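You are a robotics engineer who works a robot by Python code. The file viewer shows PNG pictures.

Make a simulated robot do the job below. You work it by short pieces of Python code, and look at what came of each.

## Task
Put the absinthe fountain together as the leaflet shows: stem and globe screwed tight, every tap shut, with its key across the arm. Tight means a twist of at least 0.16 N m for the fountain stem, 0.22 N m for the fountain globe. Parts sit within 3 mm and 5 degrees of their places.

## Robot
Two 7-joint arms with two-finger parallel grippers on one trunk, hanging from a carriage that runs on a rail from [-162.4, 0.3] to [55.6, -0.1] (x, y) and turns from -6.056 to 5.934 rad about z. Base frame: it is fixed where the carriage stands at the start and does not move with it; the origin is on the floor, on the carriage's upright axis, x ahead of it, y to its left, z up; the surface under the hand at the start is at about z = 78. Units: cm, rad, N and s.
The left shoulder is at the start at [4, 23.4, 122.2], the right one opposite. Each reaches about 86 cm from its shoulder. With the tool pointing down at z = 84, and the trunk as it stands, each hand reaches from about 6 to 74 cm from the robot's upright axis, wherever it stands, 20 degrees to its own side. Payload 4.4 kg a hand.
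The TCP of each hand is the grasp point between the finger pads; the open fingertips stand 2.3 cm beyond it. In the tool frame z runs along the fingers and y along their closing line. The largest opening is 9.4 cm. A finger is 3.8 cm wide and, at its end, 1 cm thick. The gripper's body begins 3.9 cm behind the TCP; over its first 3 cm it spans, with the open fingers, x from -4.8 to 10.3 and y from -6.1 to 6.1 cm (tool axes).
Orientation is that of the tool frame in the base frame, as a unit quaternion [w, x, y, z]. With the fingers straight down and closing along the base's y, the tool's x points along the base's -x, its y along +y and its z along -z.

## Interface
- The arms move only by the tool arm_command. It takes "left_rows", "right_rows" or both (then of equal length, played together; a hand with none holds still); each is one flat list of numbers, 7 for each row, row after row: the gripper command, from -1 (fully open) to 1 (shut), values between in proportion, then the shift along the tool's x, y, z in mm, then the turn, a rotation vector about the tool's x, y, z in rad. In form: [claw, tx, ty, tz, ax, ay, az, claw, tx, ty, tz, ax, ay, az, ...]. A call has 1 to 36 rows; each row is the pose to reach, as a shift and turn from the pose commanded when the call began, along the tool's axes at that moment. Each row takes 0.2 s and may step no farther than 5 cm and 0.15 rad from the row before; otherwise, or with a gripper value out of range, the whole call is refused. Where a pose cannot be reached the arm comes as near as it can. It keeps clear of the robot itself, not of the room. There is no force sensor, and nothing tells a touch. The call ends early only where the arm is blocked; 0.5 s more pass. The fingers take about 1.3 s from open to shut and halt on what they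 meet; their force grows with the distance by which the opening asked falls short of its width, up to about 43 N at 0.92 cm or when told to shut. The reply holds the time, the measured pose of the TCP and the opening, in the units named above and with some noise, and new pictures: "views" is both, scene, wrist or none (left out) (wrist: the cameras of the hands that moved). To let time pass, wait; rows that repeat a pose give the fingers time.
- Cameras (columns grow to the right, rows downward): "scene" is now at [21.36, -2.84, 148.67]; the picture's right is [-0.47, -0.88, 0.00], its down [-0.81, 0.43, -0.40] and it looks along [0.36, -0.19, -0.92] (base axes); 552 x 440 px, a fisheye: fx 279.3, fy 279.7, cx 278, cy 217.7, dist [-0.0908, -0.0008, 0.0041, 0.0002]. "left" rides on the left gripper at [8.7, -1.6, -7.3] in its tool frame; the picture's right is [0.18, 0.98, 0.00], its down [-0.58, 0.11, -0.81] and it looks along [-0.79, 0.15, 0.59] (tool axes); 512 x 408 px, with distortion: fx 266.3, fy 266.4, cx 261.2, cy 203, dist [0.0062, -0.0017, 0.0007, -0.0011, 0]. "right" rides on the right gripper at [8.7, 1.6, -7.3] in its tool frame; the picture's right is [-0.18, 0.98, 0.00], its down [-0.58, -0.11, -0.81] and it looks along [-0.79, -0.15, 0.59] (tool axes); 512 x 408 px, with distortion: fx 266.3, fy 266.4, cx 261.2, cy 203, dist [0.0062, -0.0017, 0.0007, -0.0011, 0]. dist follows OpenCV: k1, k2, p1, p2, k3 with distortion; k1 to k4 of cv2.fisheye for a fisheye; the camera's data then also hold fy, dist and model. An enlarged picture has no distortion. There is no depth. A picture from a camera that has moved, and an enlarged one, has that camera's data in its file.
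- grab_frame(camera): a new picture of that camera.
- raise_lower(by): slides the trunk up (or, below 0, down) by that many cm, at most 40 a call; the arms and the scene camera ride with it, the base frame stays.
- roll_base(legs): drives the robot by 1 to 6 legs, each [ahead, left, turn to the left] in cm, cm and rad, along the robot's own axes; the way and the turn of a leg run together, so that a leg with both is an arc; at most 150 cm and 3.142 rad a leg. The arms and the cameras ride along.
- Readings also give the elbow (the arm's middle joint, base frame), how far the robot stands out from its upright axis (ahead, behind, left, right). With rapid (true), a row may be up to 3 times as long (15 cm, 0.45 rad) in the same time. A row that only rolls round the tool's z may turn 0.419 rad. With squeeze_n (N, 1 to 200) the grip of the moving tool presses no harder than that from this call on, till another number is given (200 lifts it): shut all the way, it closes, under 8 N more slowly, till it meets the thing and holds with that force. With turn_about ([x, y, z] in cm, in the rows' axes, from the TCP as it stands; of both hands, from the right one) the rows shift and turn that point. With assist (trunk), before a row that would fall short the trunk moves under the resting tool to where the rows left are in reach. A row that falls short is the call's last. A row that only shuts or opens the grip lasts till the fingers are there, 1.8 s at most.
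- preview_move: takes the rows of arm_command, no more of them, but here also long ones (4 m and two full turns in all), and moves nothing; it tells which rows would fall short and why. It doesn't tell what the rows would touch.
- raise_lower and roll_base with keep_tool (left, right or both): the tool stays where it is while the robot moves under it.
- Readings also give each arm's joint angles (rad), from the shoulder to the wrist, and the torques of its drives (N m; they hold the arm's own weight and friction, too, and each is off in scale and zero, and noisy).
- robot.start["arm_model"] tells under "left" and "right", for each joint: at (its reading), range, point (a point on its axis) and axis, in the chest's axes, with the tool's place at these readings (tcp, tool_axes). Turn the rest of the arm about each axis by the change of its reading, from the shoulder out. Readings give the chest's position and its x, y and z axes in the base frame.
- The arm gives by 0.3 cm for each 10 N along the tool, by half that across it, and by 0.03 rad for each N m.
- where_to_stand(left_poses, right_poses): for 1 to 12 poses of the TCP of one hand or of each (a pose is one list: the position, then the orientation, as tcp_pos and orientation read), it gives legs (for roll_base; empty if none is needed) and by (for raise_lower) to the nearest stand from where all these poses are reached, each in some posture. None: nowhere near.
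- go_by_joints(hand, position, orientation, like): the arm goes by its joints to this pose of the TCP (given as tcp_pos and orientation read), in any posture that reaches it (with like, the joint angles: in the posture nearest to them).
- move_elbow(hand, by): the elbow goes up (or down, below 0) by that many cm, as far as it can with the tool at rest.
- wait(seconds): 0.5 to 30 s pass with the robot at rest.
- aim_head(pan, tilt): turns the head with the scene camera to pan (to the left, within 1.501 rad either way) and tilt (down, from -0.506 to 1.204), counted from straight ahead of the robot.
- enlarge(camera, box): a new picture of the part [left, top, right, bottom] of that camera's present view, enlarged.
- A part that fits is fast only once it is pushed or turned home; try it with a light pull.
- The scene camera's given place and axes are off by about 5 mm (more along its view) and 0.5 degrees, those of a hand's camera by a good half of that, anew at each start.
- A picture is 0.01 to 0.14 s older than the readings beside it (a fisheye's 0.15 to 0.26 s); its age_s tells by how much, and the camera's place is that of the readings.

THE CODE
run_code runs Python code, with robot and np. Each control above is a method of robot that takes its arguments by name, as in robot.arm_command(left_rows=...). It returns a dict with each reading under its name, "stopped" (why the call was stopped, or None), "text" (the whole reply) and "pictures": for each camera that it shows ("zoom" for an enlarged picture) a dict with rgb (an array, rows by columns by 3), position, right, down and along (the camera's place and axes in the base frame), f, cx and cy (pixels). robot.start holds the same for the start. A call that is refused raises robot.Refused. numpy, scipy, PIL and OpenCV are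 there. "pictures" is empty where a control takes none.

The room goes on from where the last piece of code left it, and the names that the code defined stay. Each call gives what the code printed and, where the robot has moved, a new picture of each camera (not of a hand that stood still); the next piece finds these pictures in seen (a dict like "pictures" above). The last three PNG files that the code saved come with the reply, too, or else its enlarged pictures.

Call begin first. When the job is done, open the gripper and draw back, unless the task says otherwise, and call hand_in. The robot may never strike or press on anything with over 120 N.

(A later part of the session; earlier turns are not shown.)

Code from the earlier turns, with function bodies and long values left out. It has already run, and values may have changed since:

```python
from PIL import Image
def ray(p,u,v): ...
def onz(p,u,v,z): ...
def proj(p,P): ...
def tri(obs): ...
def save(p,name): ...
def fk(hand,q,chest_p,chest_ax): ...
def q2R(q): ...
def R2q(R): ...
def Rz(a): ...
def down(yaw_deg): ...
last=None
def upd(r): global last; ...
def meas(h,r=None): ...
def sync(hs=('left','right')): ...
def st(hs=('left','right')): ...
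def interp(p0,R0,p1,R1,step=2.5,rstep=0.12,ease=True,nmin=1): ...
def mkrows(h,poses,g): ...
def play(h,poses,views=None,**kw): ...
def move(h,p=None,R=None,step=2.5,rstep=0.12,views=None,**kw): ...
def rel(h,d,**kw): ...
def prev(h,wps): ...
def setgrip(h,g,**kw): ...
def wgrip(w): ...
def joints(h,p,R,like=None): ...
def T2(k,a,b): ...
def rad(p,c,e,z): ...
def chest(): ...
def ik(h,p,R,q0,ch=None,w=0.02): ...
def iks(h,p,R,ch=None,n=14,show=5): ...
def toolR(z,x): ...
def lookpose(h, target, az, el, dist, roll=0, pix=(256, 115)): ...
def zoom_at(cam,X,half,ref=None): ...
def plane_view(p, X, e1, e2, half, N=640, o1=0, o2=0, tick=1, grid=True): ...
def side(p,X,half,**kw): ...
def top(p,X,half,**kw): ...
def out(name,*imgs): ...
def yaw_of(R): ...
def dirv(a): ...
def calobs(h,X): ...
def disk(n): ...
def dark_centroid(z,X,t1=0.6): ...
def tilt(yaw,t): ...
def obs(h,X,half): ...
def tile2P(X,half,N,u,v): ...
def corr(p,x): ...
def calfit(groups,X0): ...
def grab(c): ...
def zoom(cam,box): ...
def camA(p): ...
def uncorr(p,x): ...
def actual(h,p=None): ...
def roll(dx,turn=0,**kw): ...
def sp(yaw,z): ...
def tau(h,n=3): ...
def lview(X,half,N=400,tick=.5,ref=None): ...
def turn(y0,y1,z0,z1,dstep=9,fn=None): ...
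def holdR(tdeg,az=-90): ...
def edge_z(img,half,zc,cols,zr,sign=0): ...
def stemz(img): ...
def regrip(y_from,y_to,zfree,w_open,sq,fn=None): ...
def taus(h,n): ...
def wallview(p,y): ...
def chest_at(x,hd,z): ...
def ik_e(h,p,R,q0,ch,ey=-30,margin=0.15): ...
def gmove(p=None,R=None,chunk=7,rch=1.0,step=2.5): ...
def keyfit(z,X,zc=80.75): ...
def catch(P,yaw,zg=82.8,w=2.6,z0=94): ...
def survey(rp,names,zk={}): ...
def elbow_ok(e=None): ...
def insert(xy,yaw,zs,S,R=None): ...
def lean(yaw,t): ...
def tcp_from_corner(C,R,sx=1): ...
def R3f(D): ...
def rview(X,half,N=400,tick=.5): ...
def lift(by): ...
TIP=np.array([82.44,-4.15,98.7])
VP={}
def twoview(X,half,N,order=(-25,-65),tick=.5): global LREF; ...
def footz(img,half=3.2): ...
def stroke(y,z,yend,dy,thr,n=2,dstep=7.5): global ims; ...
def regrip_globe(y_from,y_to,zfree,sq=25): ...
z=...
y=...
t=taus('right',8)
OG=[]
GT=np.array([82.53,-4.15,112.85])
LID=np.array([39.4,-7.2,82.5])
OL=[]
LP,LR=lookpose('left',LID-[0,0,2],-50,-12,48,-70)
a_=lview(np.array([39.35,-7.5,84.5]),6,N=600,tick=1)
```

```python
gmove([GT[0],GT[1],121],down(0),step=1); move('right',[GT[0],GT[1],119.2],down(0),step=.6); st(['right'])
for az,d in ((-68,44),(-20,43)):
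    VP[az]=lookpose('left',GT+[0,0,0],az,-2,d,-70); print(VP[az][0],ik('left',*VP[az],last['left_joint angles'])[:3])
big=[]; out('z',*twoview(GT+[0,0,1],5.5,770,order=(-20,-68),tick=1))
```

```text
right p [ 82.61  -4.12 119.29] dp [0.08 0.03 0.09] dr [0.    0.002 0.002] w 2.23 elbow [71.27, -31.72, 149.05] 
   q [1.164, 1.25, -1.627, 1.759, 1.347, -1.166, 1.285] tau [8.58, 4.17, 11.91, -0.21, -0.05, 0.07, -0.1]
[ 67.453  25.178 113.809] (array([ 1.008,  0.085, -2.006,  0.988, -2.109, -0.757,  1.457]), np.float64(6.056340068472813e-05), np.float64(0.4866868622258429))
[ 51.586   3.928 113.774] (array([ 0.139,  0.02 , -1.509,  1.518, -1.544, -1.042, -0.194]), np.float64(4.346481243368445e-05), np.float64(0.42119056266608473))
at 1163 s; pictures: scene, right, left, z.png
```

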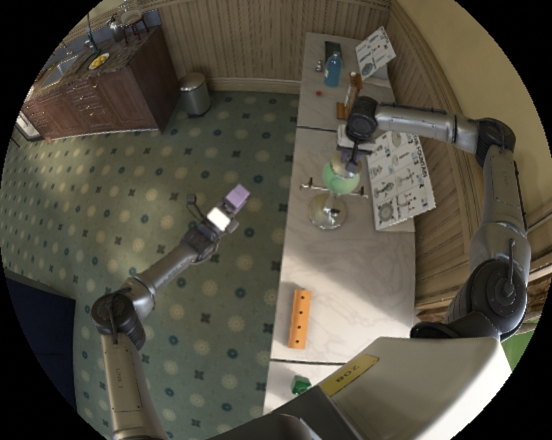

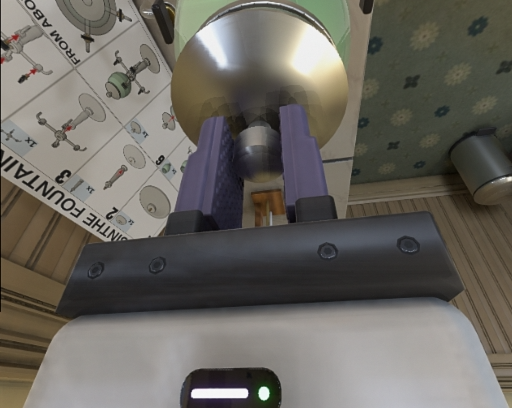

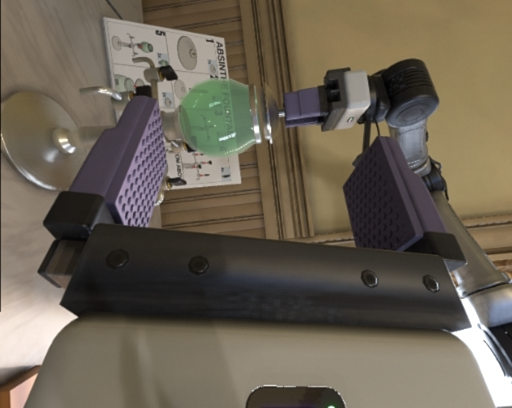

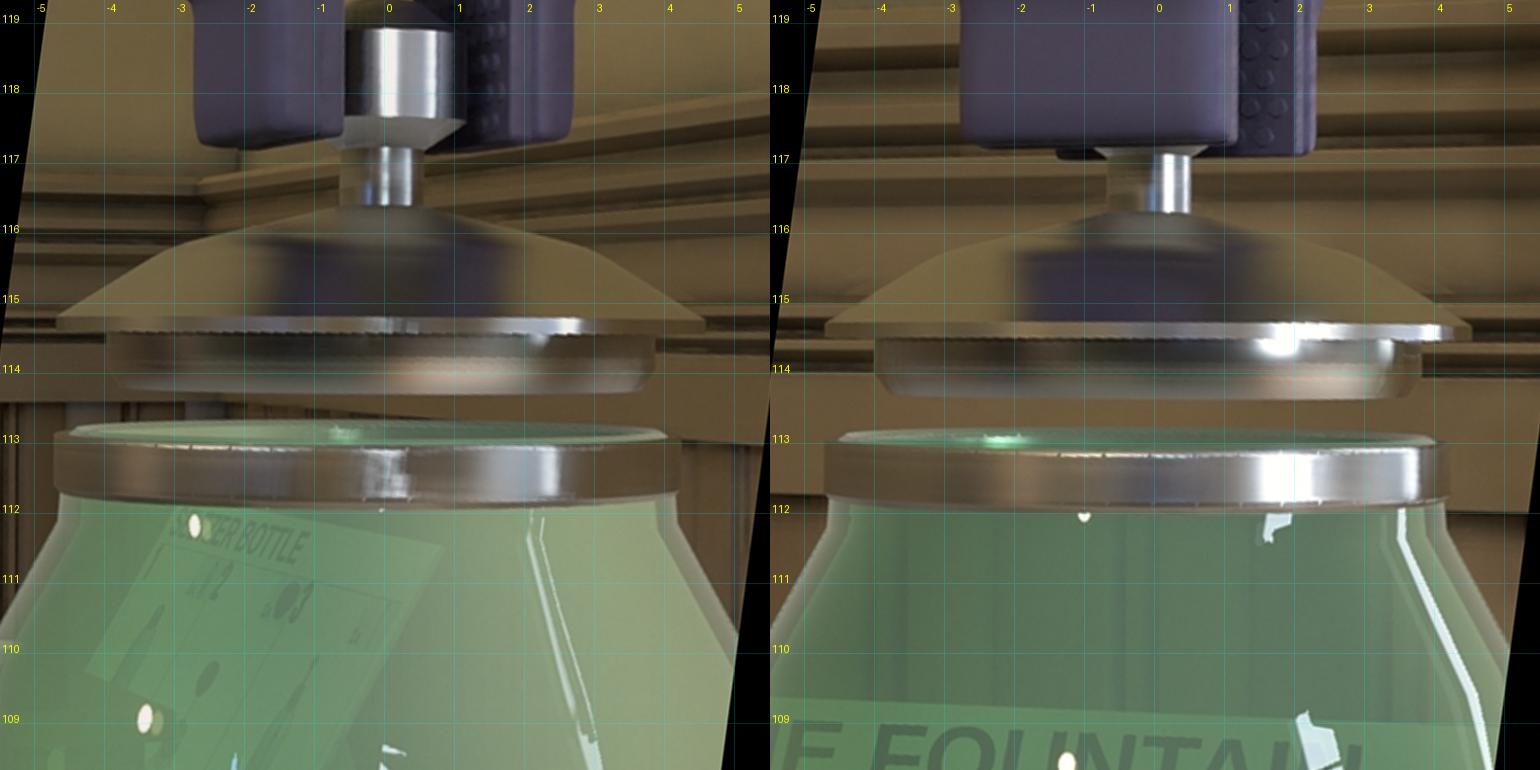

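```python
ims=[]
for z in (119.0,118.4,117.95,117.7,117.55):
    move('right',[GT[0]+0.11,GT[1]+0.17,z],down(0),step=.3); t=tau('right',1); print(z,meas('right')[0],t); ims.append(lview(GT+[0,0,1],5.5,N=770,tick=1)[250:560])
    if meas('right')[0][2]-z>0.3: break
Image.fromarray(np.vstack(ims[1:])).save('z.png')
```

```text
119.0 [ 82.65  -3.95 118.88] [ 8.99  4.37 11.44  0.93 -0.09  0.04 -0.04]
118.4 [ 82.66  -4.05 118.39] [ 8.48  4.53 12.1   0.83 -0.14  0.04 -0.04]
117.95 [ 82.77  -4.01 117.97] [ 8.65  3.75 11.95  0.93 -0.11  0.1  -0.04]
117.7 [ 82.68  -4.02 117.77] [ 8.84  3.69 11.92  0.83 -0.1   0.   -0.18]
117.55 [ 82.73  -4.   117.77] [ 7.6   4.15 10.04 -0.53 -0.26  0.12 -0.03]
at 1169 s; pictures: scene, right, z.png
```

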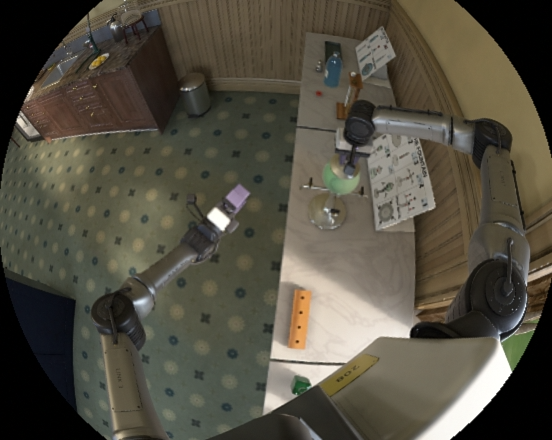

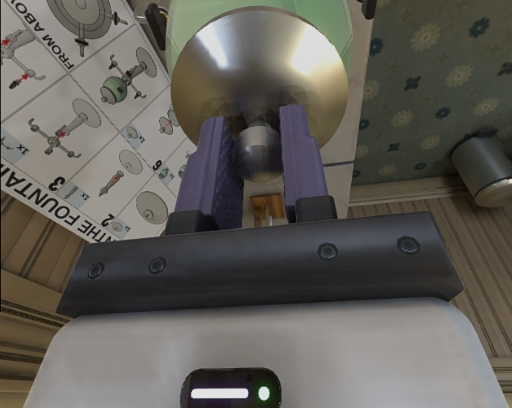

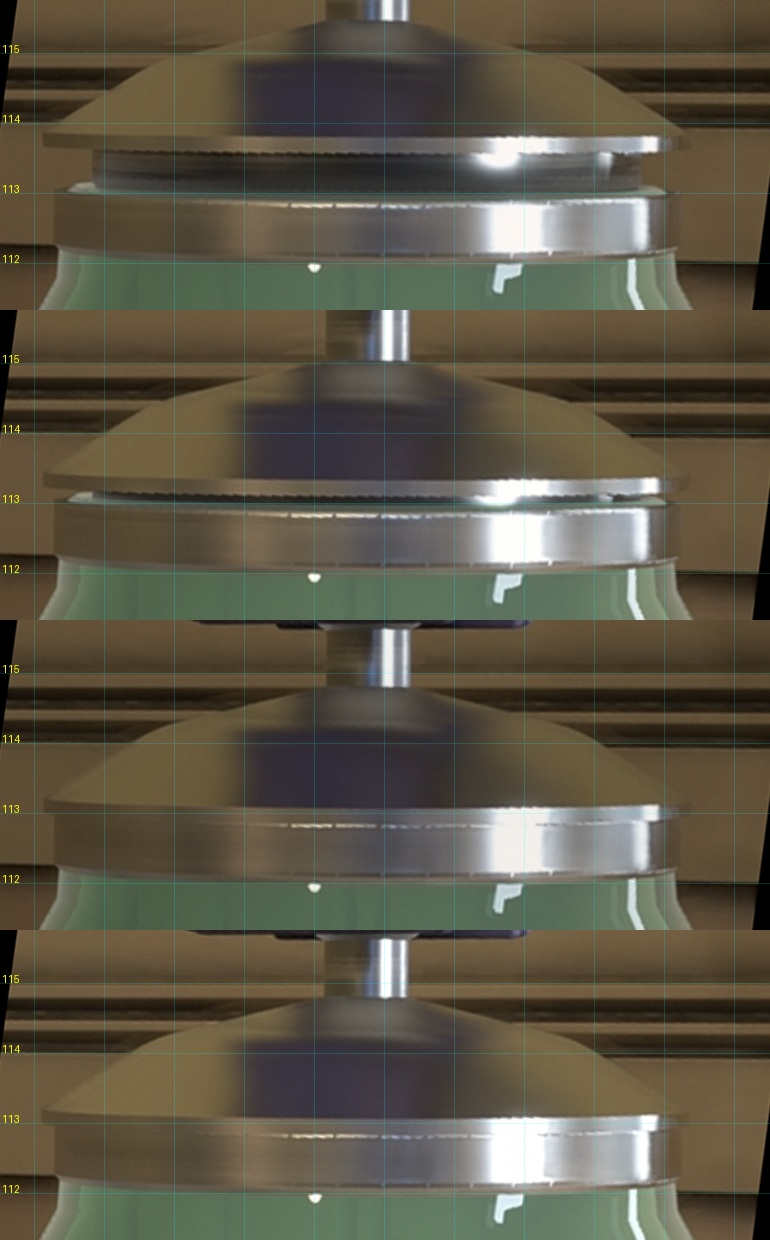

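```python
move('right',[GT[0]+0.11,GT[1]+0.17,117.72],down(0),step=.3); upd(robot.wait(seconds=.5))
setgrip('right',wgrip(5)); rel('right',[0,0,8],step=1.2); setgrip('right',-1)
C=np.array([82.5,-4.15,99.8]); ims=[]
def keyview(n,a):
    X=C+9*dirv(a); rp=grab('right'); uv=proj(rp,X)[0]; print(n,uv,rp['position'])
    z_=zoom_at('right',X-2*dirv(a)-[0,0,1],6,rp); return top(z_,X-1.5*dirv(a),5,N=500,tick=1)
gmove([80,2,126],down(0)); upd(robot.wait(seconds=.5)); 
gmove([74,6,126],down(0)); upd(robot.wait(seconds=.5)); ims.append(keyview('+y',90))
gmove([70,-1,126],down(0)); upd(robot.wait(seconds=.5)); ims.append(keyview('-x',180)); ims.append(keyview('-y',270))
gmove([84,2,126],down(90)); gmove([95,-2,126],down(180)); upd(robot.wait(seconds=.5)); ims.append(keyview('+x',0)); ims.append(keyview('-y',270)); ims.append(keyview('+y',90))
Image.fromarray(np.vstack([np.hstack(ims[:3]),np.hstack(ims[3:])])).save('z.png'); st(['right'])
```

```text
+y [264.354  68.706] [ 65.459   7.648 133.516]
-x [240.69   29.434] [ 61.359   0.547 133.406]
-y [195.46  110.132] [ 61.359   0.547 133.406]
+x [284.753  20.567] [103.65   -3.787 133.466]
-y [360.21   82.868] [103.65   -3.787 133.466]
+y [229.024 104.93 ] [103.65   -3.787 133.466]
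right p [ 95.07  -2.07 126.03] dp [ 0.07 -0.07  0.03] dr [-0.002 -0.     0.002] w 9.35 elbow [73.71, -25.38, 150.21] 
   q [1.325, 1.089, -1.576, 1.297, 1.518, -1.325, -2.199] tau [11.73, 3.29, 11.25, -0.51, -0.22, -0.01, -0.12]
at 1192 s; pictures: scene, right, z.png
```

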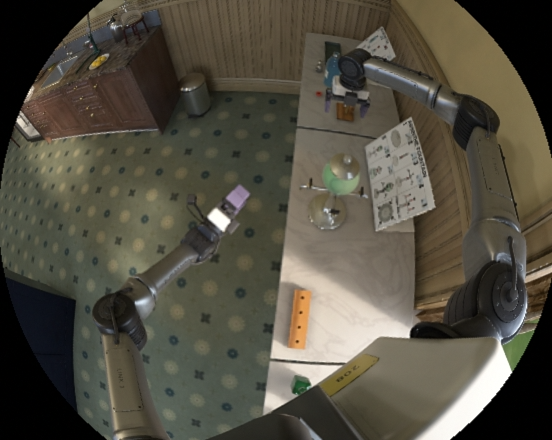

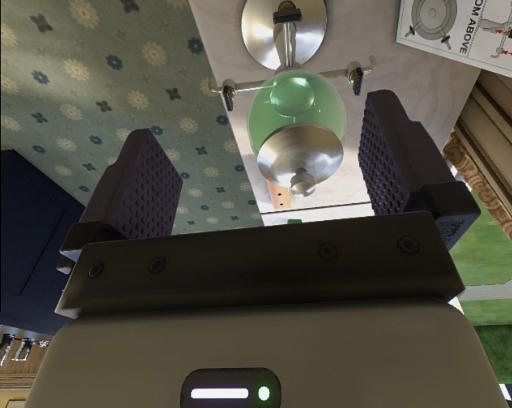

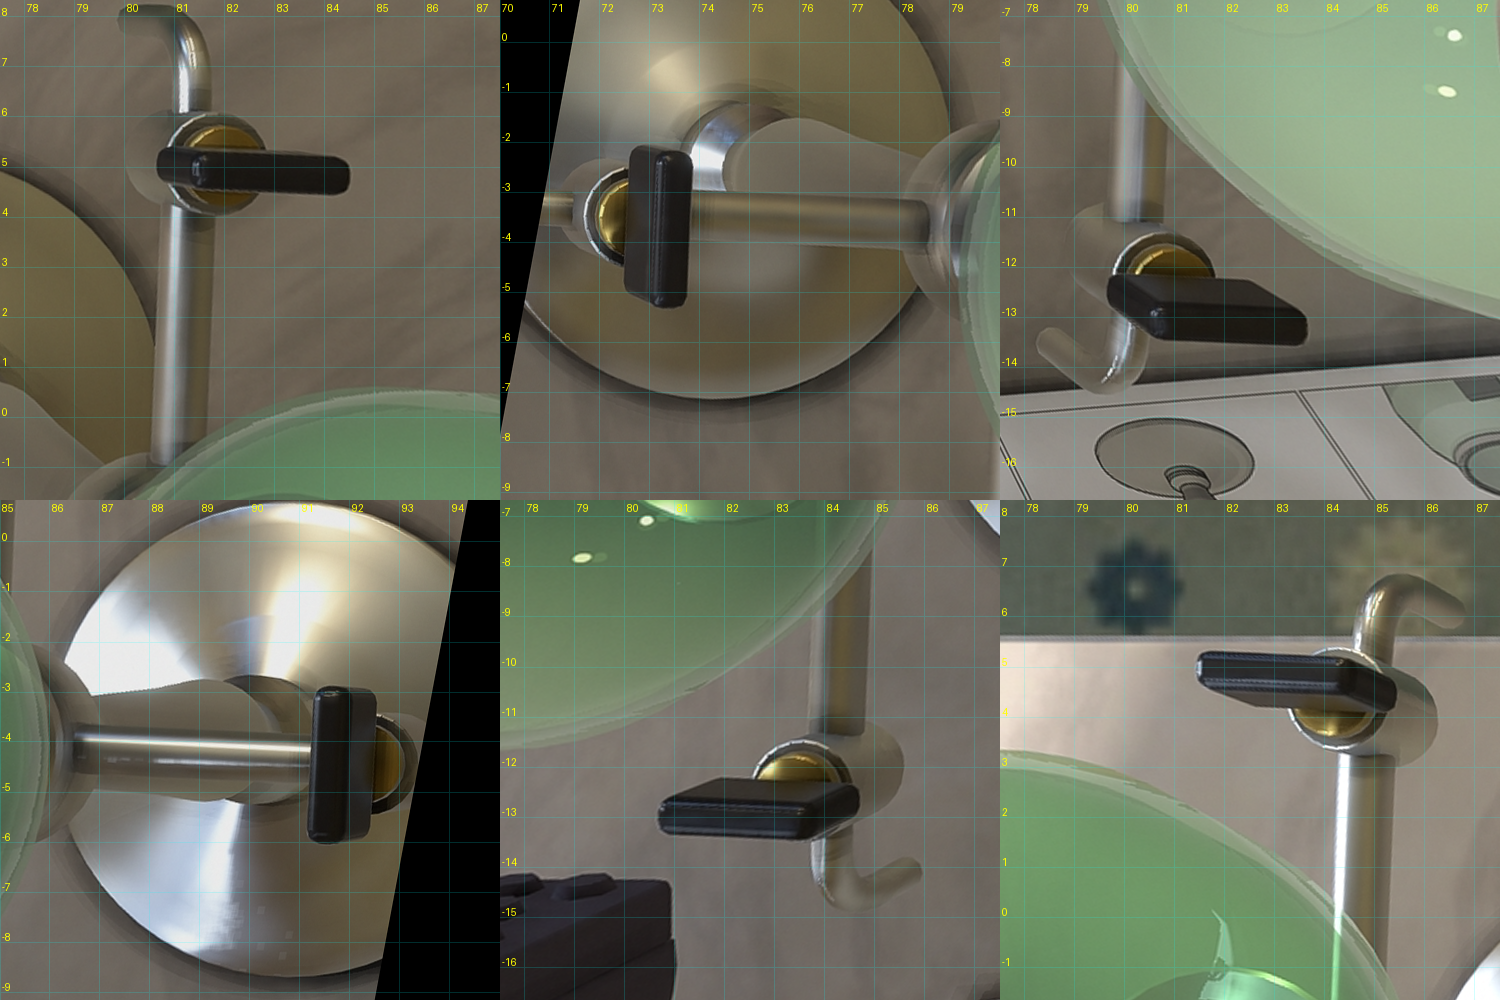

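```python
gmove([90,8,131],down(110)); gmove([72,14,132],down(45)); 
LP,LR=lookpose('left',[82.5,-4.1,98],-62,-9,50,-70,pix=(256,105)); move('left',LP,LR); upd(robot.wait(seconds=1)); LREF=grab('left')
out('z',lview([82.5,-4.1,97],22,N=880,tick=5))
out('z2',np.ascontiguousarray(lview([82.5,-4.1,97.5],12.5,N=1100,tick=1)[350:750]))
move('left',[55,32,110],None); roll(-20); st()
```

```text
[-0.37, 0.23, 0.73]
left p [ 35.1   31.97 109.96] dp [ 0.086  0.01  -0.133] dr [ 0.    -0.003  0.002] w 9.39 elbow [-0.35, 48.55, 133.96] 
   q [0.963, 0.433, -2.011, 1.332, -2.086, -0.696, 1.19] tau [17.94, 1.11, 6.85, 3.21, -0.02, -1.02, 0.17]
right p [ 52.08  14.1  132.09] dp [-0.024  0.034  0.124] dr [ 0.001 -0.004 -0.   ] w 9.35 elbow [55.59, -18.15, 151.63] 
   q [1.438, 0.899, -1.592, 1.937, 1.447, -1.485, 0.984] tau [11.91, 0.32, 12.41, -0.88, -0.04, 0.06, -0.1]
at 1207 s; pictures: scene, right, left, z.png, z2.png
```

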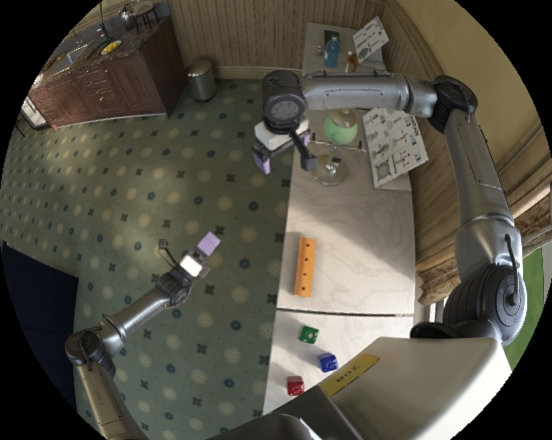

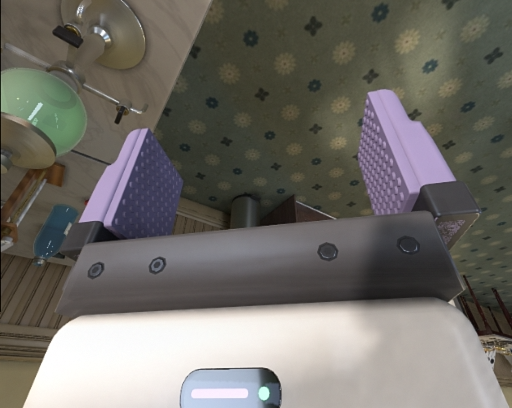

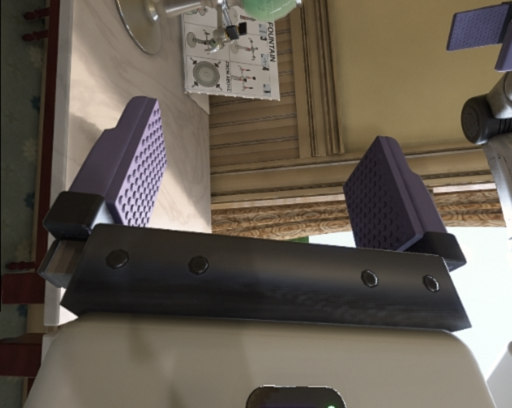

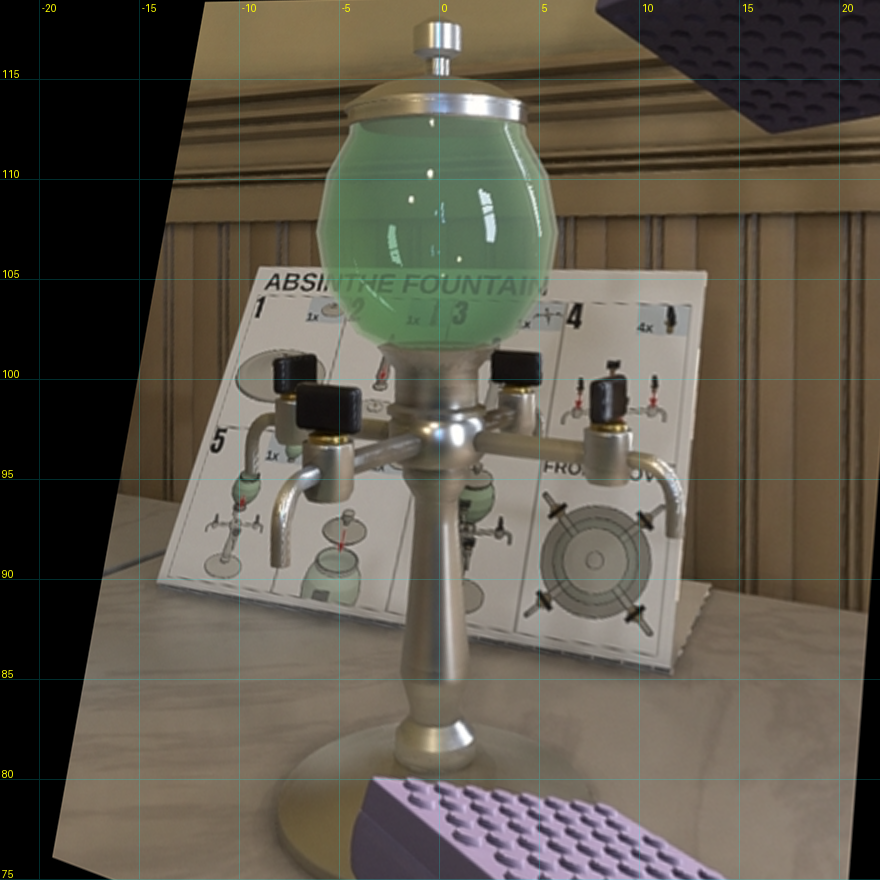

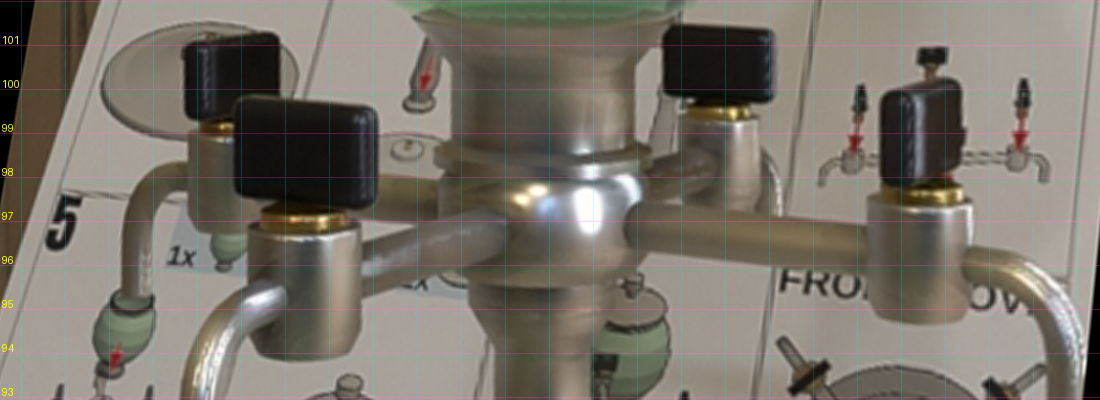

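Request:
hand_in()

```text
Handed in.
```

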